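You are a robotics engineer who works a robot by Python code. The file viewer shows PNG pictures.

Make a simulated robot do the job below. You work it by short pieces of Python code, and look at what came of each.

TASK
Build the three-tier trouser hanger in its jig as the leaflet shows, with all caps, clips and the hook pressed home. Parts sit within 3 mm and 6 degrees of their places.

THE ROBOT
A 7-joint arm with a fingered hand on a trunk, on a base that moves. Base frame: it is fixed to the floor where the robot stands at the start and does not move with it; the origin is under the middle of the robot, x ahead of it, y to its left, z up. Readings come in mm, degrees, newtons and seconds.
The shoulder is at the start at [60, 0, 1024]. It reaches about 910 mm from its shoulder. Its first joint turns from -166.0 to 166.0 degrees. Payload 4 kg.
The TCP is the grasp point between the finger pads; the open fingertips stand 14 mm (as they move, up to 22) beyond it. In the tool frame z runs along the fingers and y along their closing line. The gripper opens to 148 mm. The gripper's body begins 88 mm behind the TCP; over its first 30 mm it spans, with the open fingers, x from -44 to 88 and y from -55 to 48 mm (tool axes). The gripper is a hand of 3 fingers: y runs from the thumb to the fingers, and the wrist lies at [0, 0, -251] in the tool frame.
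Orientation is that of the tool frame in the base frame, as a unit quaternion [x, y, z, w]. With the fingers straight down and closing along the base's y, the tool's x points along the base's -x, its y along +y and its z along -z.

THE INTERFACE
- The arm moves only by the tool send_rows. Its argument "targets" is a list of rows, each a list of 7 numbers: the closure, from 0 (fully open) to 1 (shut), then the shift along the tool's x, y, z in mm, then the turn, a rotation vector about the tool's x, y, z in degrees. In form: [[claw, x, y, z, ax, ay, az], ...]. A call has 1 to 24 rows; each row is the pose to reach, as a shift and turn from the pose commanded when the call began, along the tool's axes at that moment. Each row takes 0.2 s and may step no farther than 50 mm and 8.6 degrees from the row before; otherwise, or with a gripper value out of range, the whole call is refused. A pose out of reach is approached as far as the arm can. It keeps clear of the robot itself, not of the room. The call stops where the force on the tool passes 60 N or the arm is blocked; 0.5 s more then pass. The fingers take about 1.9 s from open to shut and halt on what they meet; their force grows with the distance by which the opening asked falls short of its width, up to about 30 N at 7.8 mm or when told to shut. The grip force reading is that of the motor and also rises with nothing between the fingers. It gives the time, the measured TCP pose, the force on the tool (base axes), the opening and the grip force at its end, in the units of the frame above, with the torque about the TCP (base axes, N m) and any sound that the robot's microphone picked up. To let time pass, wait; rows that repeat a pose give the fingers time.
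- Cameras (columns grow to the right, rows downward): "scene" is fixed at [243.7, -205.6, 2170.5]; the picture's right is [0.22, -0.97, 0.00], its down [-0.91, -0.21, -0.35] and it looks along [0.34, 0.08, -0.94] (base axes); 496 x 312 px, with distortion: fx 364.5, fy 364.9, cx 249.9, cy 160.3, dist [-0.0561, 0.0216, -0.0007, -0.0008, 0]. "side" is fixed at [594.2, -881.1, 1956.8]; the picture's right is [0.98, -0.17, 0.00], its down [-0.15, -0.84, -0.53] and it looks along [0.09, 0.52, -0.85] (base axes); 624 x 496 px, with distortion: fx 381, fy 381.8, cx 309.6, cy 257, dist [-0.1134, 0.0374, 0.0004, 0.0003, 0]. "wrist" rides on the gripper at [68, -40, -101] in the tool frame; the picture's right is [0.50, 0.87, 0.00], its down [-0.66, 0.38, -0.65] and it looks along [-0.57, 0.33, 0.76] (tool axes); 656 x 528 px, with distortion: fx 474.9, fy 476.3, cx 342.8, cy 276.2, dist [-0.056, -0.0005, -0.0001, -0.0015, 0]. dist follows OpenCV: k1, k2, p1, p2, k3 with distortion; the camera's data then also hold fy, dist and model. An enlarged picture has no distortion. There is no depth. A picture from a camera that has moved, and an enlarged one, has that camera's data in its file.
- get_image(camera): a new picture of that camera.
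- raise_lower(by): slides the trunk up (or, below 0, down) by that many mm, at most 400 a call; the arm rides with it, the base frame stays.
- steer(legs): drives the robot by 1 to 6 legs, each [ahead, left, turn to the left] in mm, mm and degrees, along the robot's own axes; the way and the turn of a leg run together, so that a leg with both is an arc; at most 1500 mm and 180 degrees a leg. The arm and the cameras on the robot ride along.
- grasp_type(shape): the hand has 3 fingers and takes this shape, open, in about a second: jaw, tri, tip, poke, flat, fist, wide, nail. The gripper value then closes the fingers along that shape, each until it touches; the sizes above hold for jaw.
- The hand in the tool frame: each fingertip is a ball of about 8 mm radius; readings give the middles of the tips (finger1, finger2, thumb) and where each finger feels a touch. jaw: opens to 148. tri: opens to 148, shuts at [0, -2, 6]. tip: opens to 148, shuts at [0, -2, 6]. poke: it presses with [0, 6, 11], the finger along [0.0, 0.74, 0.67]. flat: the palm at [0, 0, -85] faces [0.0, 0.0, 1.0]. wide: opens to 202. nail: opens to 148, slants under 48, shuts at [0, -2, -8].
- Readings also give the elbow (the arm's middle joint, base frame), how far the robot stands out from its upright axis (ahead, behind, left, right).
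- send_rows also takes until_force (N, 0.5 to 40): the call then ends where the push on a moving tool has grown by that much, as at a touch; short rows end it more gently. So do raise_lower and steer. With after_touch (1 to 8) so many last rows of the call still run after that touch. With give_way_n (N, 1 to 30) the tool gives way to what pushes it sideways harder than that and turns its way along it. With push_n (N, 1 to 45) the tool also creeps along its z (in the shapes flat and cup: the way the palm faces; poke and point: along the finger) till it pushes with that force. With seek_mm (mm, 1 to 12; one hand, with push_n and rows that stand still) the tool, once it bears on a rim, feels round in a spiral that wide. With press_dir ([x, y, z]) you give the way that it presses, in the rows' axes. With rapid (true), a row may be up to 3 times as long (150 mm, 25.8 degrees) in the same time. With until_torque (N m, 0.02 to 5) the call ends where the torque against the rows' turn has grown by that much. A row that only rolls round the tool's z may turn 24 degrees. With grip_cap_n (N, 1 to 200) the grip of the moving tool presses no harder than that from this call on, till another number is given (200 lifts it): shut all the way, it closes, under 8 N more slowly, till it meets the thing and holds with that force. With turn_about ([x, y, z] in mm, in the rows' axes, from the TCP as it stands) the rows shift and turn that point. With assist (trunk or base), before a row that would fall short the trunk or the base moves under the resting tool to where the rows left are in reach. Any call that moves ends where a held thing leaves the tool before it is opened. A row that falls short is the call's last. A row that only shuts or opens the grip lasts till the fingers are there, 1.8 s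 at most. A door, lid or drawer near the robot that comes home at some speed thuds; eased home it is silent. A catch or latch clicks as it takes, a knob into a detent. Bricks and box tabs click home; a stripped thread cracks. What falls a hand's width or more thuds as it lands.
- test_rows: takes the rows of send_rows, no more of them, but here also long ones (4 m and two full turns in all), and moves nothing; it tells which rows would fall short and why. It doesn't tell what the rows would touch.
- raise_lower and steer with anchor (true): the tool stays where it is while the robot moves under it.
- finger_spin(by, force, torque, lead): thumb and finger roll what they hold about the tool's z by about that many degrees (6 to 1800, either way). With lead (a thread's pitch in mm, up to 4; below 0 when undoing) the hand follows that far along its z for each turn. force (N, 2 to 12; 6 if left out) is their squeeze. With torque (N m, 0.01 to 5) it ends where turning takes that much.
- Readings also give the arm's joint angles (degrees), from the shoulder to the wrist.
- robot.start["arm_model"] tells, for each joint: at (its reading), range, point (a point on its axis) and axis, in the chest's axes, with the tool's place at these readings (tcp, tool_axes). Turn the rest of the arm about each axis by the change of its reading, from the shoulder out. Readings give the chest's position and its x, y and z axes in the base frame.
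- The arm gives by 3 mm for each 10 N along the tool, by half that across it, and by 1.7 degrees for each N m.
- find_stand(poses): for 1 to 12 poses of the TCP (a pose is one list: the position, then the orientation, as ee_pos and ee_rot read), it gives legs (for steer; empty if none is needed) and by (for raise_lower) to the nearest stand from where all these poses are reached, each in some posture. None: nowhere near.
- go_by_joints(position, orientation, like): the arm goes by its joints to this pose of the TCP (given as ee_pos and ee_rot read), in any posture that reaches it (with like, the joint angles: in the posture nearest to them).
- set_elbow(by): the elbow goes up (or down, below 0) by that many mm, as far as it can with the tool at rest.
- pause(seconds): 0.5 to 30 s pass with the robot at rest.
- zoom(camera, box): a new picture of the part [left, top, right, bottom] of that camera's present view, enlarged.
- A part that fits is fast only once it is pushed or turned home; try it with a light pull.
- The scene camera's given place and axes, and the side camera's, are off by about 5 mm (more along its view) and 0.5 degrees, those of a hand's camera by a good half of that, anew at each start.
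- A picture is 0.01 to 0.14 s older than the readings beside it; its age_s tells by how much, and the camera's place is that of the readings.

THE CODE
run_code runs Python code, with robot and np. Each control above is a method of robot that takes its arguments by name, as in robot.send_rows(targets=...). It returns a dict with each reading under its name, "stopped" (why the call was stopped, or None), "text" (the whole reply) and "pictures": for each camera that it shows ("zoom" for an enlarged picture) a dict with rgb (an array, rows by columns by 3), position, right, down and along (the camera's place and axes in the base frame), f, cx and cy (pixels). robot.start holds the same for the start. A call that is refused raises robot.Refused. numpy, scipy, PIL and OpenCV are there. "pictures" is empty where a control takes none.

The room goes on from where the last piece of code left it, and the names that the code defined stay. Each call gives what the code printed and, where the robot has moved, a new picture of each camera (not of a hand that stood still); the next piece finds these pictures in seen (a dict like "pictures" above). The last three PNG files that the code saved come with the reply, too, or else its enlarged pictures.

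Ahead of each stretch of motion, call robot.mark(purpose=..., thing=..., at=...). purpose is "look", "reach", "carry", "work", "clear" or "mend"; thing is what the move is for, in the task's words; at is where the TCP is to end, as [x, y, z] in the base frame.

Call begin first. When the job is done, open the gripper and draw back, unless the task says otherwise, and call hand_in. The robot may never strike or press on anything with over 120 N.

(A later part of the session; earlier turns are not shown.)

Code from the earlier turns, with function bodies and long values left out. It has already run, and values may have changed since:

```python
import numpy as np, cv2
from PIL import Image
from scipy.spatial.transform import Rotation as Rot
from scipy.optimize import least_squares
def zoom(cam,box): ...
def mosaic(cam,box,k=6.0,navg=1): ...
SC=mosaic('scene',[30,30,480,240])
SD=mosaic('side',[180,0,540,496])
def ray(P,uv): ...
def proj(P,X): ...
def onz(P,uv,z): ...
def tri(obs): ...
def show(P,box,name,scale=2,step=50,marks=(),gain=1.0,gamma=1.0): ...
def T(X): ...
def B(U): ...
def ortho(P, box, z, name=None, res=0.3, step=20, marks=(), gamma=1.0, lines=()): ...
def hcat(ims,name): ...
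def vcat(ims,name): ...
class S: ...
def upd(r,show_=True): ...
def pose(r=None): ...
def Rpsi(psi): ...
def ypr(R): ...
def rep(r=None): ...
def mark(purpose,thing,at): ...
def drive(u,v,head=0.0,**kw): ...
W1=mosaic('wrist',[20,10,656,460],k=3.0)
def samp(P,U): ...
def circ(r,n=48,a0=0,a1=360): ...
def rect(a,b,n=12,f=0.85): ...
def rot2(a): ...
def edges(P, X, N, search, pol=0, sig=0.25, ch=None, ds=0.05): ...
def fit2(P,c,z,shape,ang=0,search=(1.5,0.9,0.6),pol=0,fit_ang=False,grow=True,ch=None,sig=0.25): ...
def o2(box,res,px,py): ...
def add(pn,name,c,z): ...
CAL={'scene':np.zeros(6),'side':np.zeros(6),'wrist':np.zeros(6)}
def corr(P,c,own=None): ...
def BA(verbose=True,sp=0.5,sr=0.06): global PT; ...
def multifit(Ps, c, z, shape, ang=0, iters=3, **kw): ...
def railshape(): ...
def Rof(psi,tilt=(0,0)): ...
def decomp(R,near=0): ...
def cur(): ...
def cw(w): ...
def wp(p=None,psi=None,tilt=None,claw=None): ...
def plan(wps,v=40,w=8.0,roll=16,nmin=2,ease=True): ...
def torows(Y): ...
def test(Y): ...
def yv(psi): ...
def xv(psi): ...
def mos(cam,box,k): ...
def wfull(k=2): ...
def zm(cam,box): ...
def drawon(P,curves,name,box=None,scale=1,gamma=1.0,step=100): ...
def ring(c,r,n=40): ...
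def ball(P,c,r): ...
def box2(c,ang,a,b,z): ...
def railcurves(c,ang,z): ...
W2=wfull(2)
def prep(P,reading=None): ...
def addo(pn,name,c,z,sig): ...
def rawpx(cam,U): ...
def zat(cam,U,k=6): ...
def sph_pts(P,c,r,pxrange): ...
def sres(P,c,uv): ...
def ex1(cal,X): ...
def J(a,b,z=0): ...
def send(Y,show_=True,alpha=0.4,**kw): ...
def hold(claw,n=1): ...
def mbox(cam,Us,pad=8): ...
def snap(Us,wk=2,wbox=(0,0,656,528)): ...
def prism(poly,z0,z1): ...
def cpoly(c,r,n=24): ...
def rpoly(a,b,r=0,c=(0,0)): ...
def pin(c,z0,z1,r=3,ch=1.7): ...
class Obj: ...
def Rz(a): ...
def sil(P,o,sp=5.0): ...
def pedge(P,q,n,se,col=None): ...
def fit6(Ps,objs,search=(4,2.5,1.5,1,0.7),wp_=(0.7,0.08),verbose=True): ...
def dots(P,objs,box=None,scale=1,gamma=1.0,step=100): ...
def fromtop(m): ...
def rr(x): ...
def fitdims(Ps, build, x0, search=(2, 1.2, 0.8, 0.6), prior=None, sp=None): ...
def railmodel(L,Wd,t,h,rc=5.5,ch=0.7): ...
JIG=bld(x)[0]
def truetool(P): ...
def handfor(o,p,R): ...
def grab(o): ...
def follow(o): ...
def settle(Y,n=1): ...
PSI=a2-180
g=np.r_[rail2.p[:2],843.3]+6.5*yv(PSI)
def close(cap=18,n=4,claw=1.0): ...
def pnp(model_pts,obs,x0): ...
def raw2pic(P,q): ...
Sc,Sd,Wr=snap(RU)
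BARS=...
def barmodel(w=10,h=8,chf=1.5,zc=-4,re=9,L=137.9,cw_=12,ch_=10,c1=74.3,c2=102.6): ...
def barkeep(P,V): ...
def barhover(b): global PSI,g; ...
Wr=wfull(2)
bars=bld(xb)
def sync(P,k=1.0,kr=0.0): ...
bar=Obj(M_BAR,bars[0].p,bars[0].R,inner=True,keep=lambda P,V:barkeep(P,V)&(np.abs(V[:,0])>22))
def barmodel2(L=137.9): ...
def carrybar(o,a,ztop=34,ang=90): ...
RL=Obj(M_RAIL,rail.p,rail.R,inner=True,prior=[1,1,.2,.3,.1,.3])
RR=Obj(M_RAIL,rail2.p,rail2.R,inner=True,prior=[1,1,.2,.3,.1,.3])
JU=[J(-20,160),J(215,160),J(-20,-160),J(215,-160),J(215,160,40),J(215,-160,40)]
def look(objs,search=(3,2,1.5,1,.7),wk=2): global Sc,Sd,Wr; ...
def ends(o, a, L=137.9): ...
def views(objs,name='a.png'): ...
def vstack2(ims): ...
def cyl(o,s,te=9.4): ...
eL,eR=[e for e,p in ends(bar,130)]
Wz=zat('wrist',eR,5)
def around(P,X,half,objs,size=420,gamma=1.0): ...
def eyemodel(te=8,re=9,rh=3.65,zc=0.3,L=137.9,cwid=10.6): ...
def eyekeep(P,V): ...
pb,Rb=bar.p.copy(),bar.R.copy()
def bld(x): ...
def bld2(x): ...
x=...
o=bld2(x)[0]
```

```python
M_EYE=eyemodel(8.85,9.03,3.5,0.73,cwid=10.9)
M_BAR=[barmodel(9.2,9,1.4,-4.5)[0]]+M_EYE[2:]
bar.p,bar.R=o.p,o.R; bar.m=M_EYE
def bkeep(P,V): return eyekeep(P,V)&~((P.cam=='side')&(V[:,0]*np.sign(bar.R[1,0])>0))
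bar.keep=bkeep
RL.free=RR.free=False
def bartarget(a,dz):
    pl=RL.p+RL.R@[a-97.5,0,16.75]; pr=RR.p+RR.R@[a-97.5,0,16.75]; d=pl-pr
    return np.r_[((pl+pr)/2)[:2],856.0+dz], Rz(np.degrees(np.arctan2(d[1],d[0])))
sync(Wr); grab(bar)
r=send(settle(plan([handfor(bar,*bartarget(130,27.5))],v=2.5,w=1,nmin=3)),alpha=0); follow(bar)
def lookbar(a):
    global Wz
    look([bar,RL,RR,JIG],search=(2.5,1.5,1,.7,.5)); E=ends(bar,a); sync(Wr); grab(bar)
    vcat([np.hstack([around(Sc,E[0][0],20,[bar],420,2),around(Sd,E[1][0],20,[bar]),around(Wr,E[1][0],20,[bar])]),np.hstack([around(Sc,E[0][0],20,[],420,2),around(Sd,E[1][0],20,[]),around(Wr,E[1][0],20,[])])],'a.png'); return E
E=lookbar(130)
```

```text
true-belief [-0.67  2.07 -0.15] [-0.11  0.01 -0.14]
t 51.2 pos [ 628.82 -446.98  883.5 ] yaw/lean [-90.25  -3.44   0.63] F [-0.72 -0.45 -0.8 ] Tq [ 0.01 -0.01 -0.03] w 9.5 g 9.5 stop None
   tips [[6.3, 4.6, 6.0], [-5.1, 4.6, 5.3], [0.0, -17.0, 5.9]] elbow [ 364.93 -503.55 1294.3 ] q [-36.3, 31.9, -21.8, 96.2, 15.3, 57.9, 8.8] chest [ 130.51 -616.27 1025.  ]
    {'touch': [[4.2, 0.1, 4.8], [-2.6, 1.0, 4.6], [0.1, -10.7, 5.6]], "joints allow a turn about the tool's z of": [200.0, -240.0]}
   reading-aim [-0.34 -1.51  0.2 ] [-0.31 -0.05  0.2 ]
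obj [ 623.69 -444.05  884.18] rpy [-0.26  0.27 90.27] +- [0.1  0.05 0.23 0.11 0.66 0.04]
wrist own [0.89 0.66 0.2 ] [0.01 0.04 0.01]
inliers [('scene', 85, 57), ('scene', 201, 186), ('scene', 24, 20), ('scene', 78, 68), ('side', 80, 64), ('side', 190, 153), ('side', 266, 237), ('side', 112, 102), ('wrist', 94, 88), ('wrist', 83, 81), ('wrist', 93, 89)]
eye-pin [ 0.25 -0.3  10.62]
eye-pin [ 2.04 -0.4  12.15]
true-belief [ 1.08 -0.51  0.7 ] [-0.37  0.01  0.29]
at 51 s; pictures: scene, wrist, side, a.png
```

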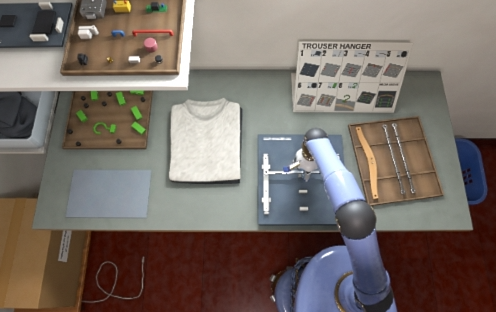

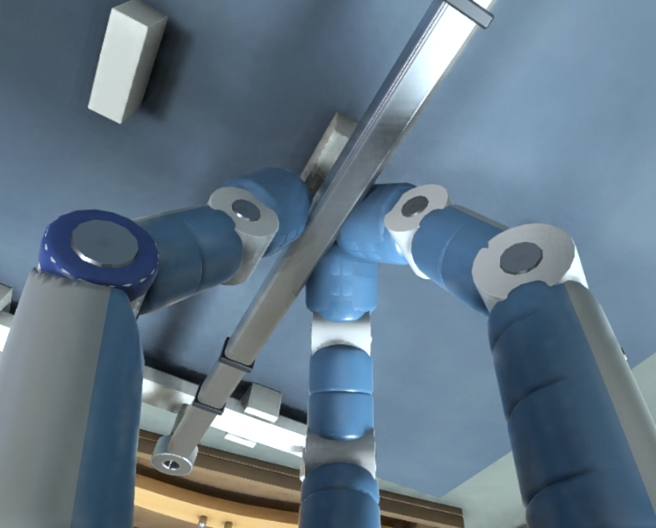

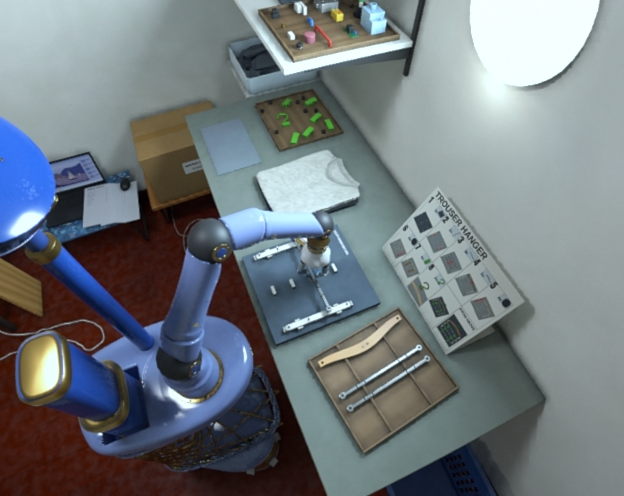

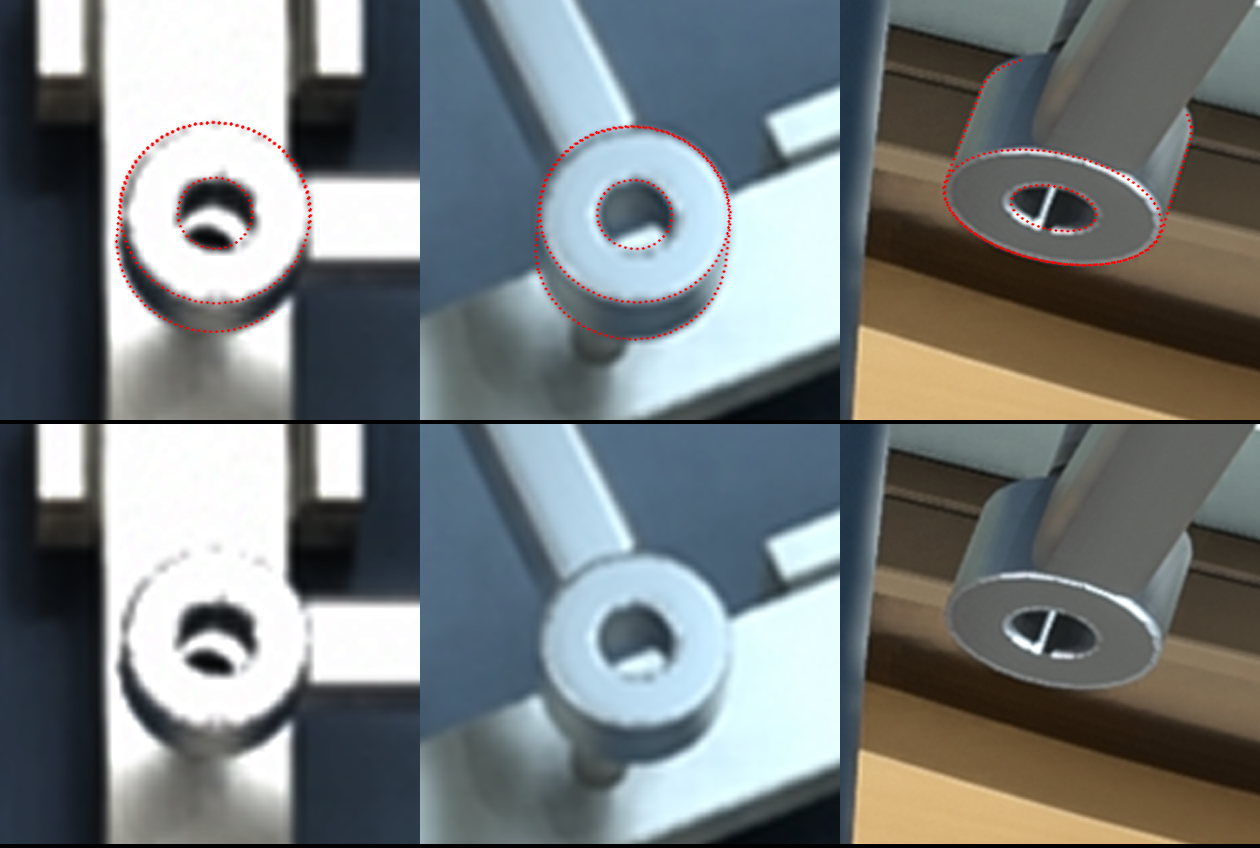

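```python
Y=plan([handfor(bar,*bartarget(130,26.7)),handfor(bar,*bartarget(130,22)),handfor(bar,*bartarget(130,7))],v=1.6,w=0.3,nmin=4)
print(len(Y)); r=send(Y,until_force=3); follow(bar); print(bar.p)
E=lookbar(130)
```

```text
18
t 55.4 pos [ 627.93 -447.29  863.7 ] yaw/lean [-90.65  -3.38   1.13] F [-0.01 -0.51  1.8 ] Tq [-0.02  0.   -0.01] w 9.4 g 10.3 stop stopped in row 18: the force on the tool changed by as much as was asked; the commanded pose now lies on the row's line, as far along as the tool got
   tips [[6.9, 3.0, 5.5], [-5.8, 3.3, 5.2], [0.6, -15.7, 6.0]] elbow [ 372.88 -500.52 1289.4 ] q [-35.5, 33.5, -20.9, 97.4, 16.5, 55.0, 8.2] chest [ 130.39 -616.34 1025.  ]
    {'touch': [[4.0, 1.1, 5.0], [-2.7, 1.0, 5.1], [-0.2, -11.3, 5.3]], "joints allow a turn about the tool's z of": [200.0, -240.0], 'stopped in row 18': "the force on the tool changed by as much as was asked; the commanded pose now lies on the row's line, as far along as the tool got"}
time: 55.4
ee_pos: [710.9, -298.3, 863.7]
ee_rot: [0.629, 0.777, -0.017, -0.026]
ft_force: [0.1, -0.5, 1.8]
wrist_torque: [-0.02, 0.0, -0.01]
width: 9.4
grasp_force: 10.3
shape: jaw
fingertips: [[6.9, 3.0, 5.5], [-5.8, 3.3, 5.2], [0.6, -15.7, 6.0]]
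touch: [[4.0, 1.1, 5.0], [-2.7, 1.0, 5.1], [-0.2, -
[ 621.4  -445.34  863.88]
obj [ 623.17 -444.03  864.6 ] rpy [ 0.69  0.2  90.04] +- [0.1  0.06 0.23 0.11 0.73 0.05]
wrist own [ 0.77  1.06 -0.3 ] [0.04 0.04 0.06]
inliers [('scene', 67, 34), ('scene', 203, 184), ('scene', 40, 27), ('scene', 82, 73), ('side', 87, 59), ('side', 203, 169), ('side', 267, 187), ('side', 110, 99), ('wrist', 96, 90), ('wrist', 81, 76), ('wrist', 93, 93)]
eye-pin [ 0.29 -0.27 -8.78]
eye-pin [ 0.94 -0.38 -7.6 ]
true-belief [1.82 1.66 0.81] [0.02 0.09 0.05]
at 55 s; pictures: scene, wrist, side, a.png
```

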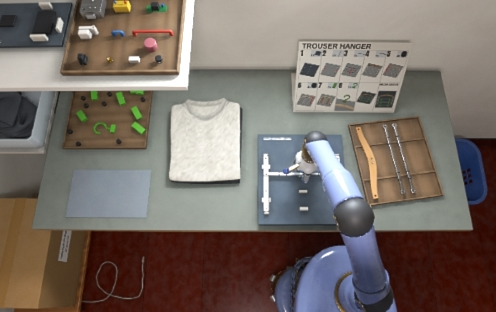

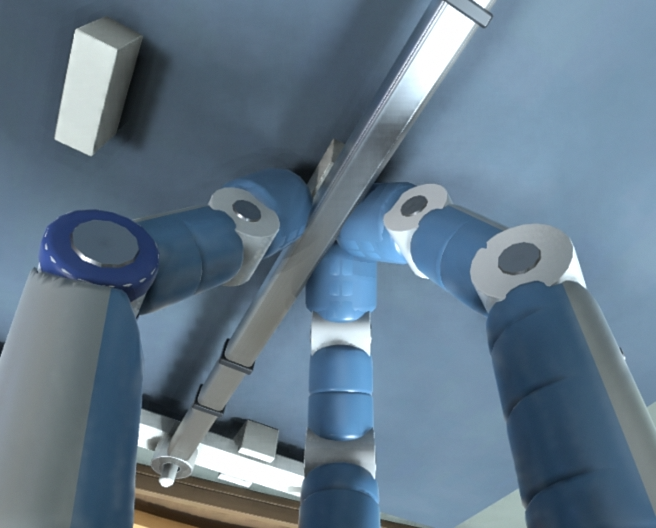

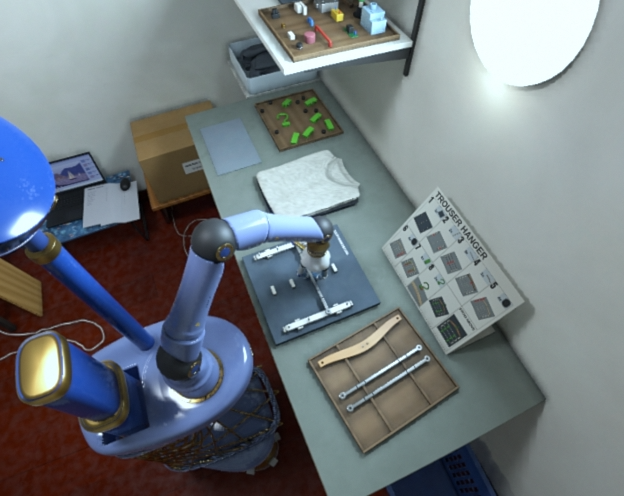

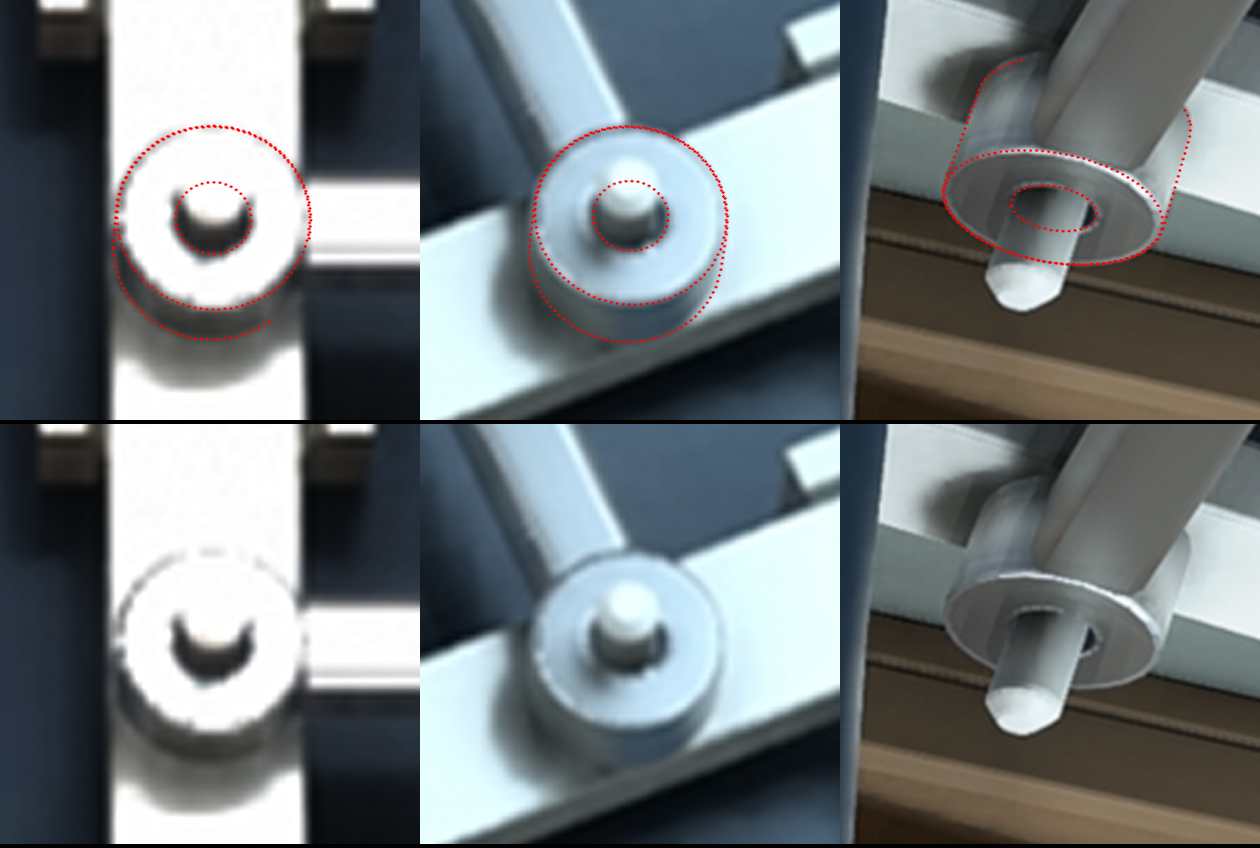

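```python
placed=[Obj(M_EYE,bar.p,bar.R,free=False,inner=True,keep=eyekeep)]
for b in bars: b.m=M_BAR
def go_bar(i,name,prev):
    global Wr
    x=cur(); mark('clear',prev,[x[0],x[1],892])
    r=send(hold(cw(29)),alpha=0,show_=False)
    barhover(bars[i]); mark('reach',name,g)
    Y=plan([wp([x[0],x[1],x[2]+22]),wp([x[0]+8,x[1]-55,912],x[3]-12,(0,0)),wp([g[0]-10,g[1]+45,900],PSI+6),wp([g[0],g[1],876],PSI),wp([g[0],g[1],866])],v=38)
    print(len(Y)); r=send(settle(Y))
    Wr=wfull(2); fit6([Wr],bars[i:],search=(4,3,2,1,.7),wp_=(2,.08)); sync(Wr,0.6,0.5)
    Image.fromarray(dots(Wr,bars[i:],None,.7)).save('a.png')
go_bar(1,'second bar','first bar')
```

```text
16
t 60.5 pos [ 692.13 -814.69  866.6 ] yaw/lean [-172.42   -0.22    0.24] F [0.43 0.11 0.3 ] Tq [-0.02 -0.02  0.  ] w 28.5 g 0.0 stop None
   tips [[19.1, 11.0, 5.2], [-18.7, 11.6, 6.2], [-0.4, -22.6, 5.8]] elbow [ 457.34 -629.75 1237.3 ] q [-2.7, 46.8, -39.5, 81.1, 31.4, 63.6, 40.2] chest [ 130.37 -616.44 1024.9 ]
    {"joints allow a turn about the tool's z of": [150.0, -270.0]}
   reading-aim [-4.13 -0.67  0.6 ] [0.24 0.22 0.05]
wrist own [ 0.7   0.6  -1.29] [ 0.01 -0.01  0.04]
inliers [('wrist', 302, 204), ('wrist', 233, 124)]
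true-belief [-0.81 -0.22 -0.86] [0.25 0.13 0.14]
at 61 s; pictures: scene, wrist, side, a.png
```

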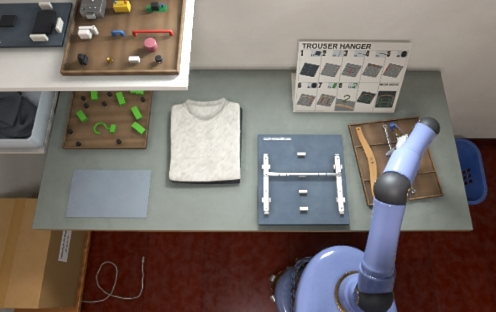

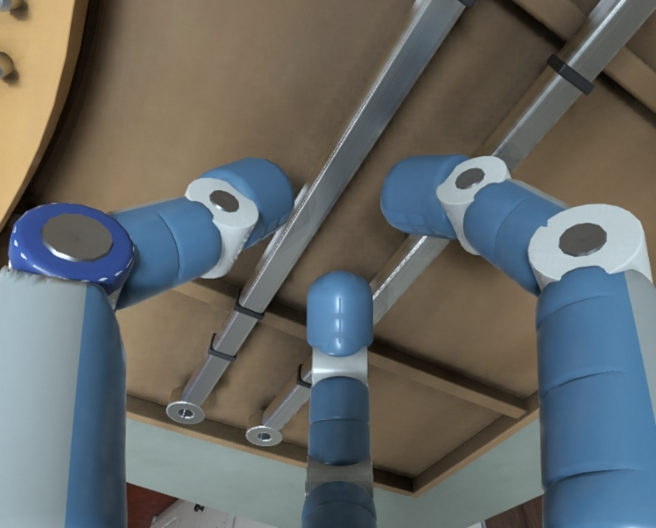

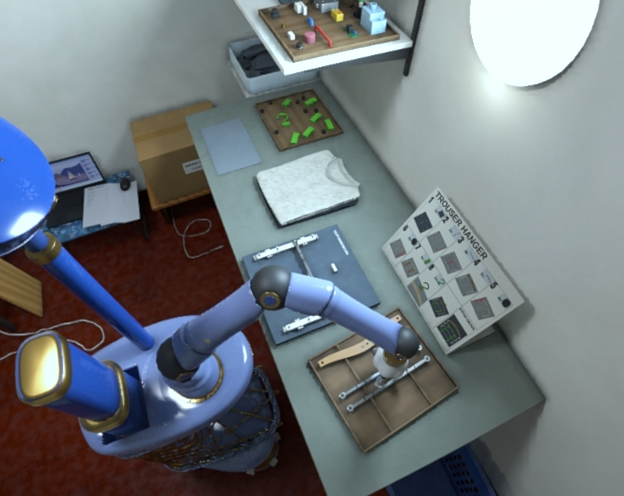

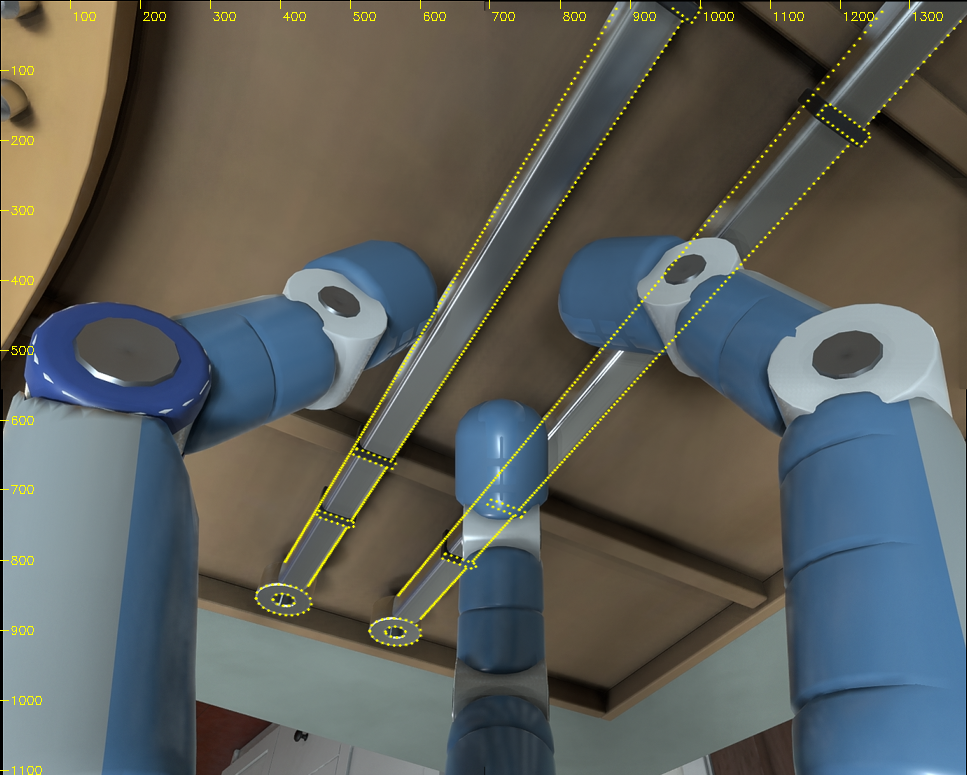

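```python
REL1=bar.rel
def take_bar(i,a,name):
    global bar
    r=send(plan([wp([g[0],g[1],856],PSI,(0,0)),wp(g)],v=6),until_force=4,alpha=0)
    if r['stopped']: return
    r=close(10)
    if r['grasp_force']<6: return
    Wq=mos('wrist',[100,0,656,480],2)
    bar=Obj(M_EYE,bars[i].p,bars[i].R,inner=True,keep=bkeep,prior=[2,2,.5,3,.2,1])
    fit6([Wq],[bar]+[Obj(M_EYE,b.p,b.R,free=False,inner=True,keep=eyekeep) for b in bars[i+1:]],search=(2.5,1.5,1,.7),wp_=(2,.08)); bar.prior=None
    sync(Wq); grab(bar); print(bar.rel[0],REL1[0],Rot.from_matrix(bar.rel[1]@REL1[1].T).as_rotvec(degrees=True))
    bar.rel=(bar.rel[0]*0.5+REL1[0]*0.5,Rot.from_matrix([bar.rel[1],REL1[1]]).mean().as_matrix()); follow(bar)
    mark('carry',name,J(a,0,9)+[5,0,0])
    r=carrybar(bar,a,33)
    look([bar,RL,RR,JIG],search=(5,4,3,2),wk=2); fit6([Sc,Sd,Wr],[bar,RL,RR,JIG],search=(1.5,1,.7,.5),wp_=(1.5,.08)); E=ends(bar,a); sync(Wr); grab(bar)
    vcat([np.hstack([around(Sc,E[0][0],20,[bar],420,2),around(Sd,E[1][0],20,[bar]),around(Wr,E[1][0],20,[bar])]),np.hstack([around(Wr,bar.p+bar.R@[s,0,0],14,[bar]) for s in(60,-60,-89)])],'a.png')
take_bar(1,65,'second bar')
```

```text
t 62.2 pos [ 695.76 -815.41  842.1 ] yaw/lean [-172.89   -0.01   -0.23] F [-0.48 -0.3  -0.8 ] Tq [ 0.    0.01 -0.01] w 28.5 g 0.1 stop None
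   tips [[19.1, 11.0, 5.2], [-18.7, 11.6, 6.2], [-0.4, -22.6, 5.8]] elbow [ 465.37 -625.51 1224.6 ] q [-2.4, 49.1, -38.5, 81.5, 32.4, 60.7, 40.5] chest [ 130.58 -616.39 1024.9 ]
    {"joints allow a turn about the tool's z of": [150.0, -270.0]}
   reading-aim [-0.5  -1.39  0.1 ] [-0.23  0.01 -0.42]
t 63.9 pos [ 695.8  -815.21  842.2 ] yaw/lean [-172.78   -0.01   -0.23] F [-0.04  0.73  0.2 ] Tq [0.02 0.06 0.03] w 10.6 g 9.8 stop None
   tips [[7.8, 5.8, 3.9], [-5.0, 6.2, 5.2], [-0.1, -15.4, 6.3]] elbow [ 463.12 -625.93 1223.9 ] q [-2.4, 49.1, -38.5, 81.5, 32.4, 60.7, 40.5] chest [ 130.49 -616.37 1024.9 ]
    {'mean force': [-0.28, -0.4, 0.85], 'touch': [[4.2, 2.3, 4.5], [-3.0, 2.4, 4.5], [0.1, -10.3, 5.6]], "joints allow a turn about the tool's z of": [150.0, -270.0]}
obj [ 694.5  -809.55  842.35] rpy [ 1.47 -0.24  7.88] +- [0.14 0.34 0.37 1.3  0.17 0.12]
wrist own [-0.9  -0.02 -0.41] [0.   0.01 0.01]
inliers [('wrist', 64, 39), ('wrist', 34, 22)]
true-belief [-0.87 -1.49 -0.15] [-0.21  0.11 -0.29]
[-0.09 -6.03 -0.5 ] [ 1.52 -6.59  0.32] [4.17 1.53 0.36]
17 (array([ 563.79, -444.96,  888.49]), np.float64(-90.46861003957693), array([0.54, 0.61]), None)
t 67.9 pos [ 566.43 -446.35  889.3 ] yaw/lean [-91.09  -0.68   0.49] F [ 0.38 -0.6  -1.  ] Tq [ 0.02  0.01 -0.01] w 10.7 g 9.5 stop None
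   tips [[7.8, 5.8, 3.9], [-4.5, 5.6, 4.1], [-0.1, -15.4, 6.3]] elbow [ 313.96 -524.56 1329.5 ] q [-42.6, 21.4, -22.4, 112.0, 11.5, 49.1, 14.9] chest [ 130.49 -616.37 1025.2 ]
    {'touch': [None, [-3.0, 2.1, 6.3], [0.6, -9.9, 5.8]], "joints allow a turn about the tool's z of": [200.0, -250.0]}
   reading-aim [ 2.64 -1.39  0.81] [-0.05  0.07 -0.62]
obj [ 561.21 -445.69  890.43] rpy [-4.   -1.02 89.87] +- [0.27 0.12 0.71 0.42 2.24 0.12]
wrist own [ 0.74  0.59 -0.87] [0.01 0.08 0.04]
inliers [('scene', 100, 35), ('scene', 210, 162), ('scene', 82, 12), ('scene', 104, 73), ('side', 86, 58), ('side', 204, 102), ('side', 203, 130), ('side', 124, 67), ('wrist', 107, 28), ('wrist', 145, 100), ('wrist', 143, 120)]
obj [ 561.23 -445.39  890.32] rpy [-4.03 -1.4  89.97] +- [0.12 0.05 0.32 0.15 0.95 0.06]
wrist own [ 0.97  0.73 -0.73] [-0.    0.15  0.02]
inliers [('scene', 86, 44), ('scene', 199, 179), ('scene', 72, 39), ('scene', 95, 79), ('side', 77, 72), ('side', 181, 137), ('side', 266, 180), ('side', 90, 77), ('wrist', 49, 38), ('wrist', 119, 114), ('wrist', 130, 127)]
eye-pin [ 3.5  -1.62 20.71]
eye-pin [ 3.85 -1.7  14.38]
true-belief [ 2.61 -0.36 -0.54] [-0.06  0.28 -0.35]
at 68 s; pictures: scene, wrist, side, a.png
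```

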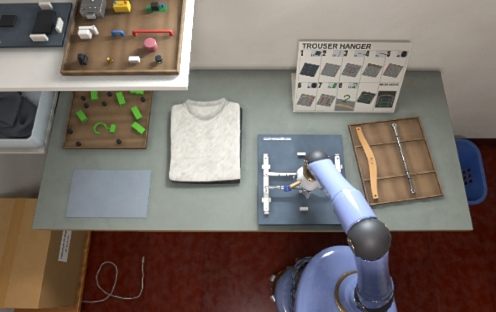

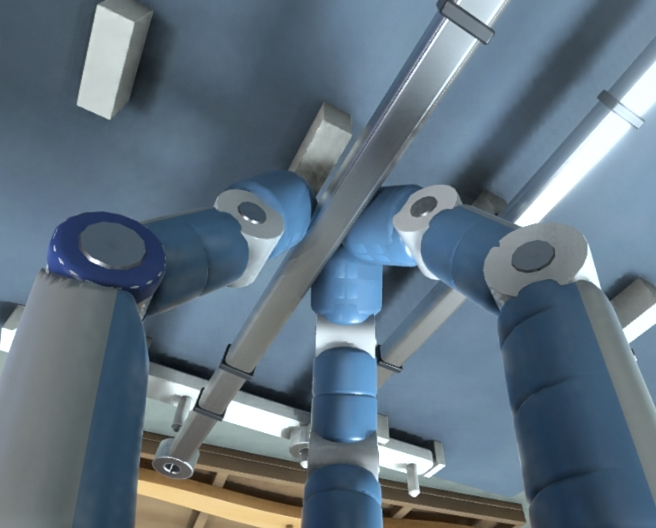

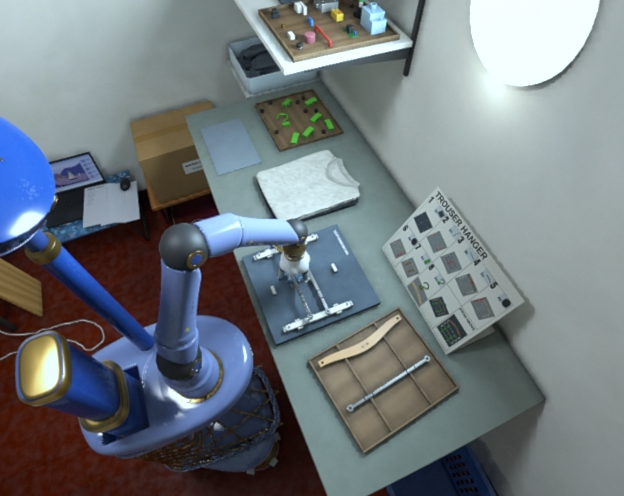

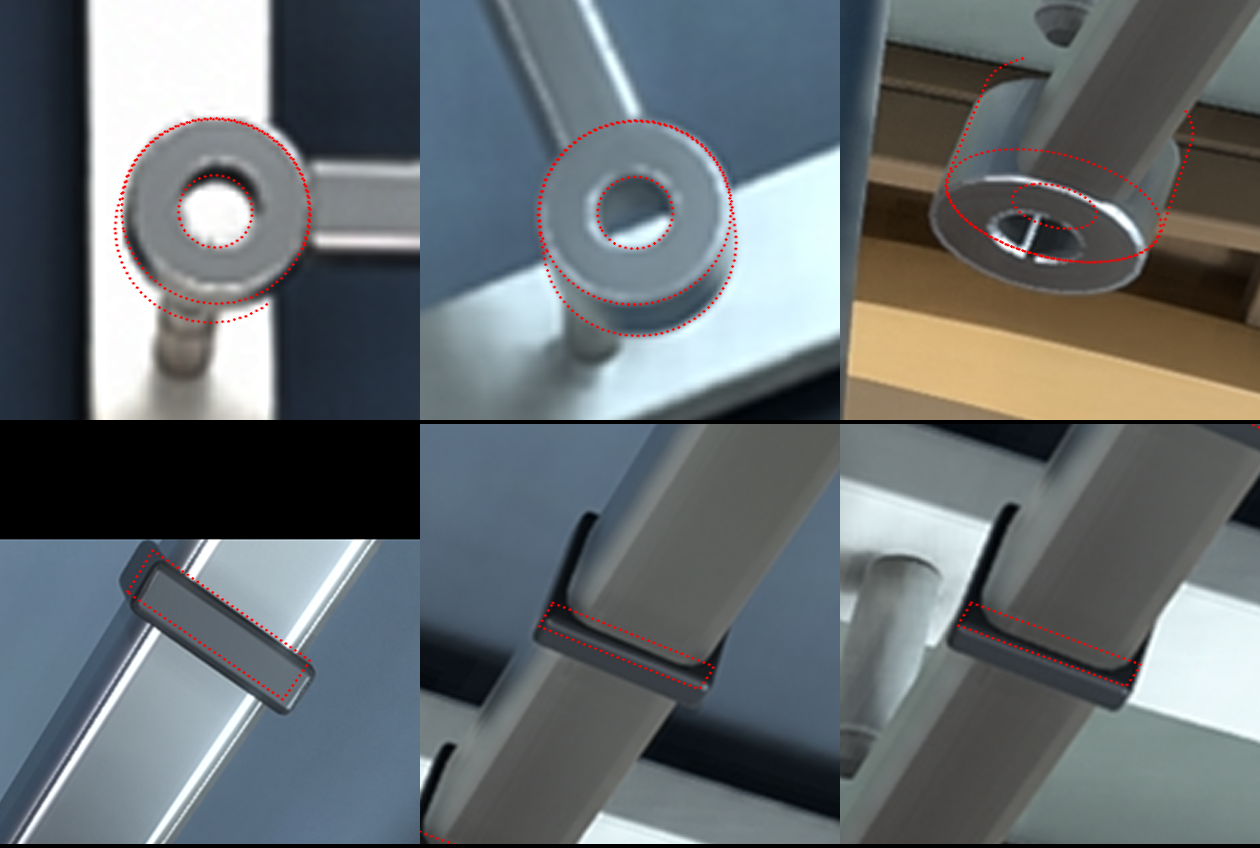

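```python
def grad(P):
    if not hasattr(P,'gx'):
        f=cv2.GaussianBlur(P.rgb.astype(np.float32),(0,0),1.0); P.gx=cv2.Sobel(f,cv2.CV_32F,1,0)/8; P.gy=cv2.Sobel(f,cv2.CV_32F,0,1)/8
    return P.gx,P.gy
def coarse(P,o,rng,cap=10):
    # best picture shift of an object's outline
    V,n=sil(P,o,3); 
    if len(V)<8: return None,0
    W=B(V@o.R.T+o.p); q=proj(P,W); k=int(rng*P.f/np.linalg.norm(W.mean(0)-P.pos))+1; gx,gy=grad(P); H,Wd=gx.shape[:2]
    d=np.arange(-k,k+1); S_=np.zeros((len(d),len(d)))
    for (x,y),(a,b) in zip(np.round(q).astype(int),n):
        ys=np.clip(y+d,0,H-1)[:,None]; xs=np.clip(x+d,0,Wd-1)[None]
        G=gx[ys,xs]*a+gy[ys,xs]*b
        S_+=np.minimum(np.linalg.norm(G,axis=-1)/1.73,cap) if o.col is None else np.clip(-(G@np.asarray(o.col,float)),-cap/3,cap)
    iy,ix=np.unravel_index(S_.argmax(),S_.shape); return np.array([d[ix],d[iy]],float),S_.max()/len(q)
def reinit(o,groups,rng=6,prior=(6,6,3,2,3,3)):
    # groups: (picture, model parts, reference point)
    obs=[]
    for P,m,c in groups:
        sh,sc=coarse(P,Obj(m,o.p,o.R,inner=True,col=o.col),rng)
        if sh is not None: obs.append((P,np.array(c,float),proj(P,B(o.p+o.R@c))+sh,P.f/np.linalg.norm(B(o.p+o.R@c)-P.pos),sc))
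    p0,R0__=o.p.copy(),o.R.copy()
    def rr(x):
        R=R0__@Rot.from_rotvec(np.radians(x[3:])).as_matrix()
        return np.concatenate([(proj(P,B(p0+x[:3]+R@c))-q)/k/0.4 for P,c,q,k,sc in obs]+[x/np.array(prior)])
    s=least_squares(rr,np.zeros(6),loss='soft_l1'); o.p=p0+s.x[:3]; o.R=R0__@Rot.from_rotvec(np.radians(s.x[3:])).as_matrix()
    print('reinit',s.x,'res',np.linalg.norm(s.fun[:-6].reshape(-1,2),axis=1)*0.4,'score',np.array([q[4] for q in obs]))
def barinit():
    fit6([Wr],[RL,RR,JIG],search=(3,2,1),wp_=(1.5,.08),verbose=False)
    e=lambda s:([M_EYE[2+(s>0)],M_EYE[4+(s>0)]],[s*137.9,0,-0.3])
    G=[(Sc,*e(1)),(Sd,*e(-1)),(Wr,*e(-1))]+[(Wr,[prism(rpoly(2.3,11.4,0,(c,0)),0,0.75)],[c,0,0.7]) for c in(60.58,)]
    reinit(bar,G)
def barfit(a):
    barinit(); fit6([Sc,Sd,Wr],[bar,RL,RR,JIG],search=(1.2,.9,.7,.5),wp_=(1.5,.08)); E=ends(bar,a); sync(Wr); grab(bar)
    vcat([np.hstack([around(Sc,E[0][0],20,[bar],420,2),around(Sd,E[1][0],20,[bar]),around(Wr,E[1][0],20,[bar])]),np.hstack([around(Wr,bar.p+bar.R@[s,0,0],14,[bar]) for s in(60,-60,-89)])],'a.png'); return E
E=barfit(65)
```

```text
reinit [ 0.11 -0.76  0.56  0.05  0.64 -0.07] res [0.12 0.18 0.13 0.13] score [8.86 8.41 8.46 8.86]
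obj [ 561.42 -445.95  890.27] rpy [-4.45 -0.49 89.73] +- [0.09 0.05 0.21 0.1  0.74 0.04]
wrist own [ 0.85  0.51 -0.81] [0.02 0.11 0.04]
inliers [('scene', 94, 39), ('scene', 199, 179), ('scene', 72, 39), ('scene', 95, 79), ('side', 78, 72), ('side', 181, 137), ('side', 266, 180), ('side', 90, 77), ('wrist', 95, 83), ('wrist', 121, 116), ('wrist', 125, 121)]
eye-pin [ 4.27 -2.15 18.49]
eye-pin [ 3.47 -2.3  16.52]
true-belief [-0.04 -0.17 -0.09] [-0.04  0.25 -0.33]
at 68 s; pictures: a.png
```

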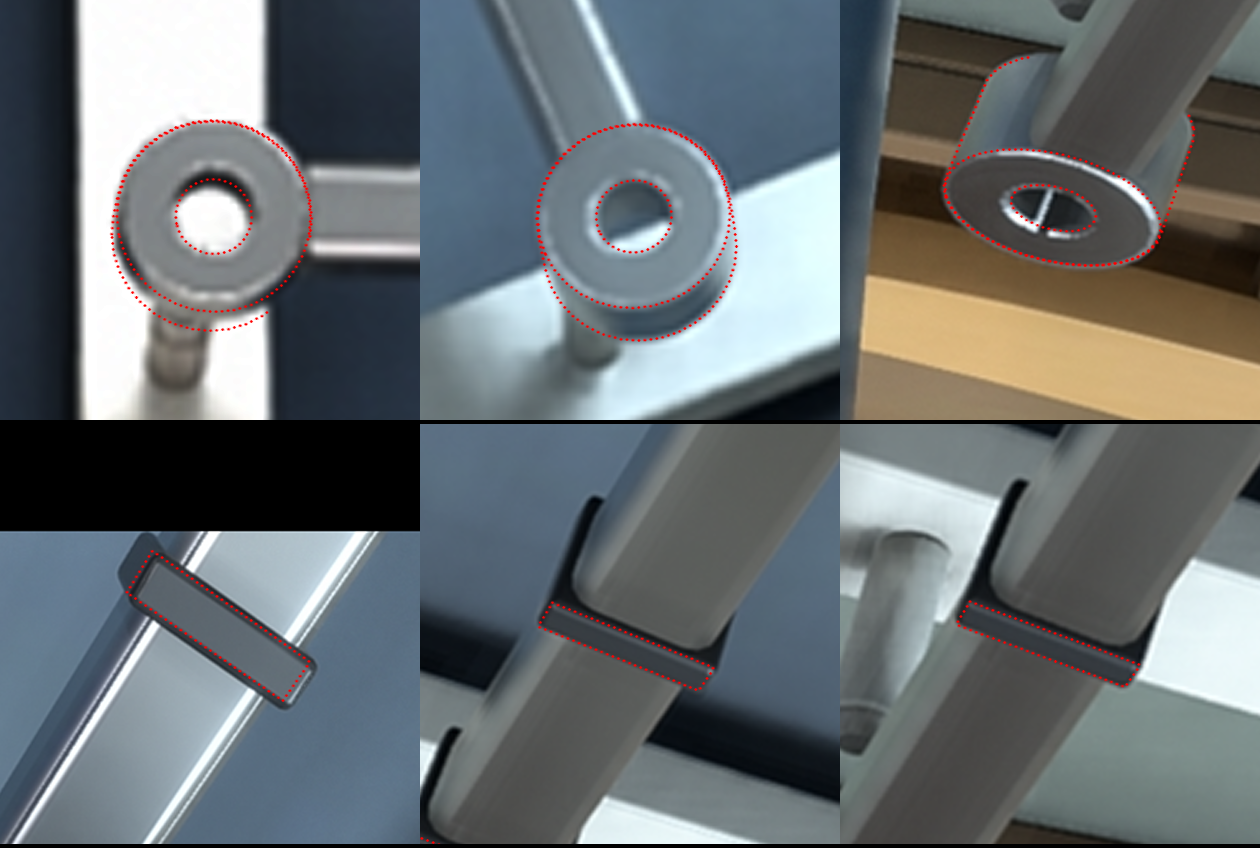

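```python
def hoverbar(a,dz=27.5):
    global Sc,Sd,Wr
    r=send(settle(plan([handfor(bar,*bartarget(a,dz))],v=2.5,w=1.2,nmin=3)),alpha=0); follow(bar)
    Sc,Sd,Wr=snap(JU); return barfit(a)
E=hoverbar(65)
```

```text
t 69.2 pos [ 563.38 -443.51  878.9 ] yaw/lean [-90.6   -5.07  -0.06] F [-0.24 -0.15 -0.9 ] Tq [ 0.01 -0.   -0.02] w 10.7 g 9.9 stop None
   tips [[7.8, 5.8, 3.9], [-4.5, 5.6, 4.1], [-0.1, -15.4, 6.3]] elbow [ 325.75 -512.25 1316.9 ] q [-41.2, 24.6, -21.3, 108.7, 12.9, 53.7, 13.7] chest [ 130.51 -616.27 1025.2 ]
    {'touch': [None, [-3.0, 2.6, 4.5], [0.4, -9.6, 5.9]], "joints allow a turn about the tool's z of": [200.0, -250.0]}
   reading-aim [ 0.01  0.3  -2.05] [-0.11 -0.02 -0.11]
reinit [ 0.84  2.22  0.84 -0.13 -0.44 -0.1 ] res [0.43 0.21 0.27 0.41] score [7.84 8.96 8.77 9.03]
obj [ 558.7 -441.3  882.9] rpy [-0.44  0.28 89.63] +- [0.09 0.05 0.21 0.1  0.71 0.04]
wrist own [0.62 2.1  1.05] [0.02 0.1  0.  ]
inliers [('scene', 79, 40), ('scene', 196, 171), ('scene', 71, 35), ('scene', 66, 57), ('side', 80, 69), ('side', 177, 127), ('side', 259, 175), ('side', 90, 81), ('wrist', 102, 87), ('wrist', 124, 116), ('wrist', 99, 96)]
eye-pin [1.81 2.51 9.24]
eye-pin [ 0.5   2.36 11.01]
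true-belief [ 0.73  2.79 -0.13] [-0.15  0.17 -0.07]
at 69 s; pictures: scene, wrist, side, a.png
```

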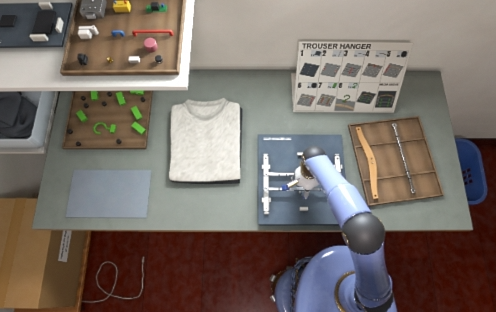

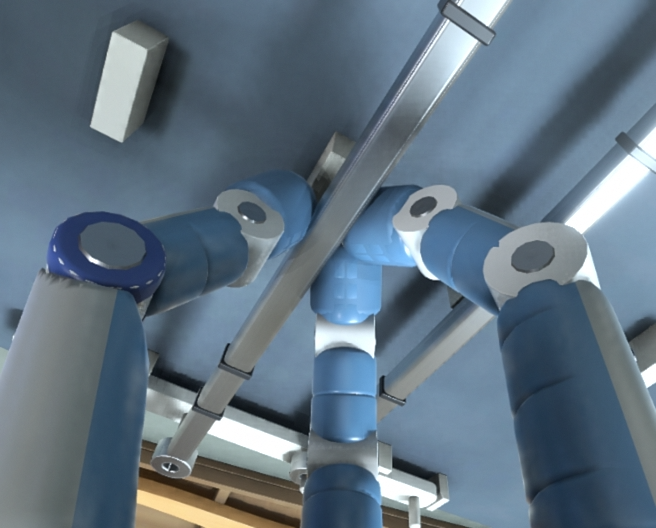

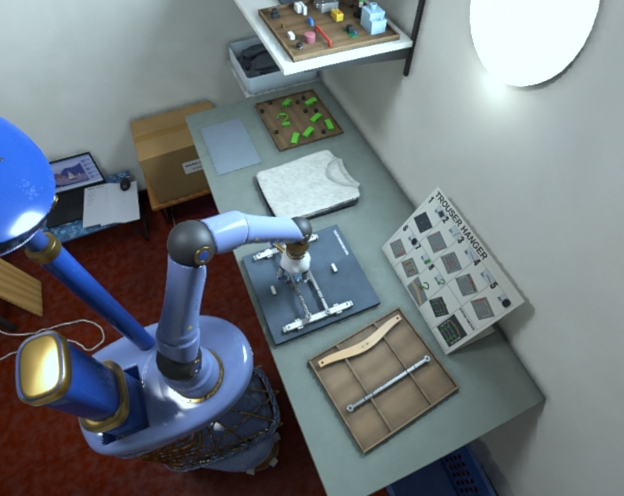

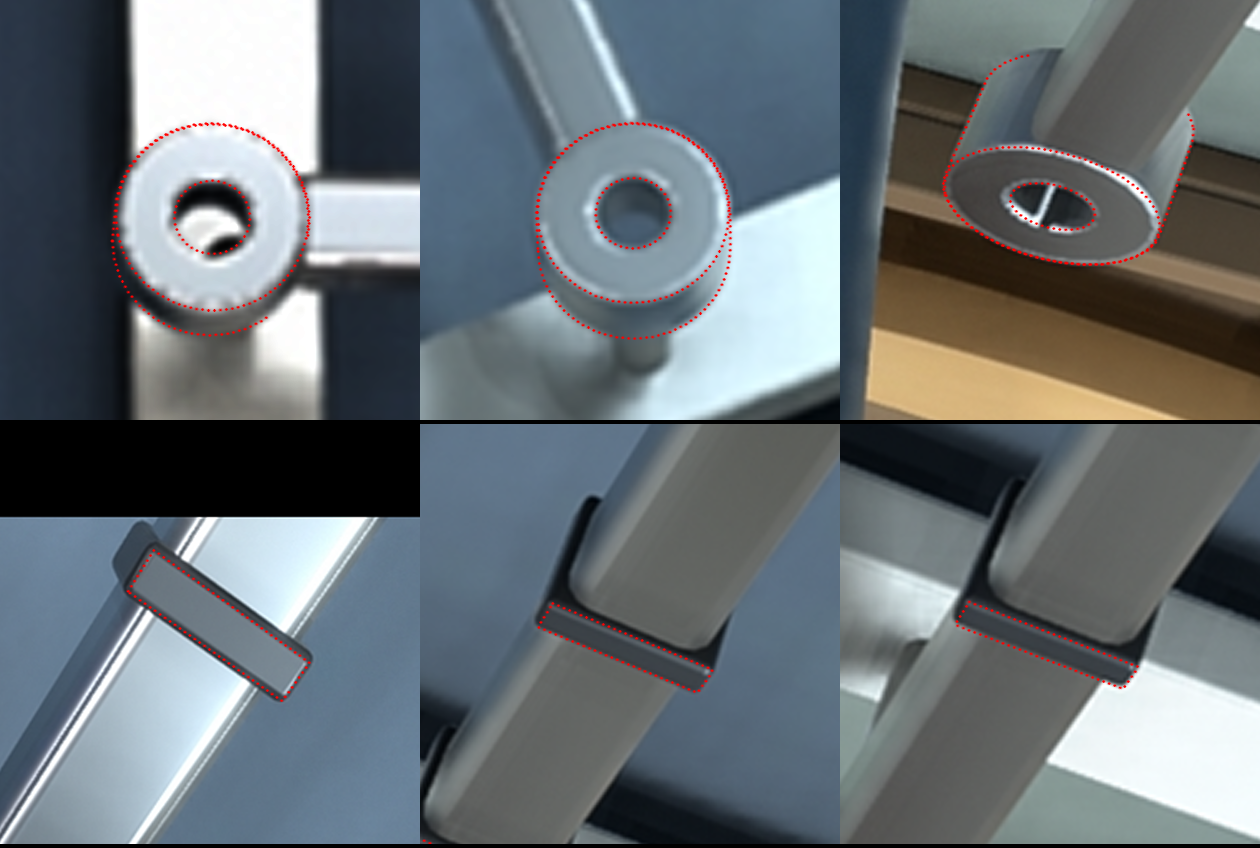

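```python
E=hoverbar(65,27.0)
```

```text
t 70.2 pos [ 561.11 -443.1   881.3 ] yaw/lean [-90.58  -5.58   0.41] F [ 0.12  0.08 -0.2 ] Tq [-0.02 -0.02  0.04] w 10.7 g 9.3 stop None
   tips [[7.8, 5.8, 3.9], [-4.5, 5.6, 4.1], [-0.1, -15.4, 6.3]] elbow [ 329.29 -513.86 1318.  ] q [-40.6, 24.5, -21.0, 108.9, 13.5, 54.0, 12.9] chest [ 130.39 -616.34 1025.2 ]
    {'touch': [None, [-2.9, 1.8, 5.4], [-0.1, -11.0, 6.1]], "joints allow a turn about the tool's z of": [200.0, -250.0]}
   reading-aim [-1.82  0.32  0.42] [ 0.07  0.06 -0.4 ]
reinit [-0.94  1.46  0.06  0.03 -0.31 -0.31] res [1.02 0.17 0.16 0.43] score [8.27 9.09 8.47 9.21]
obj [ 556.79 -442.27  883.36] rpy [-0.08 -0.46 89.66] +- [0.08 0.05 0.2  0.1  0.65 0.04]
wrist own [ 0.91  0.92 -0.51] [0.   0.11 0.04]
inliers [('scene', 81, 38), ('scene', 199, 173), ('scene', 65, 35), ('scene', 70, 59), ('side', 76, 72), ('side', 184, 130), ('side', 261, 180), ('side', 88, 79), ('wrist', 91, 83), ('wrist', 116, 112), ('wrist', 93, 92)]
eye-pin [-0.18  1.53 11.49]
eye-pin [-1.34  1.38  9.69]
true-belief [-0.73  1.17 -0.11] [ 0.1   0.2  -0.32]
at 70 s; pictures: scene, wrist, side, a.png
```

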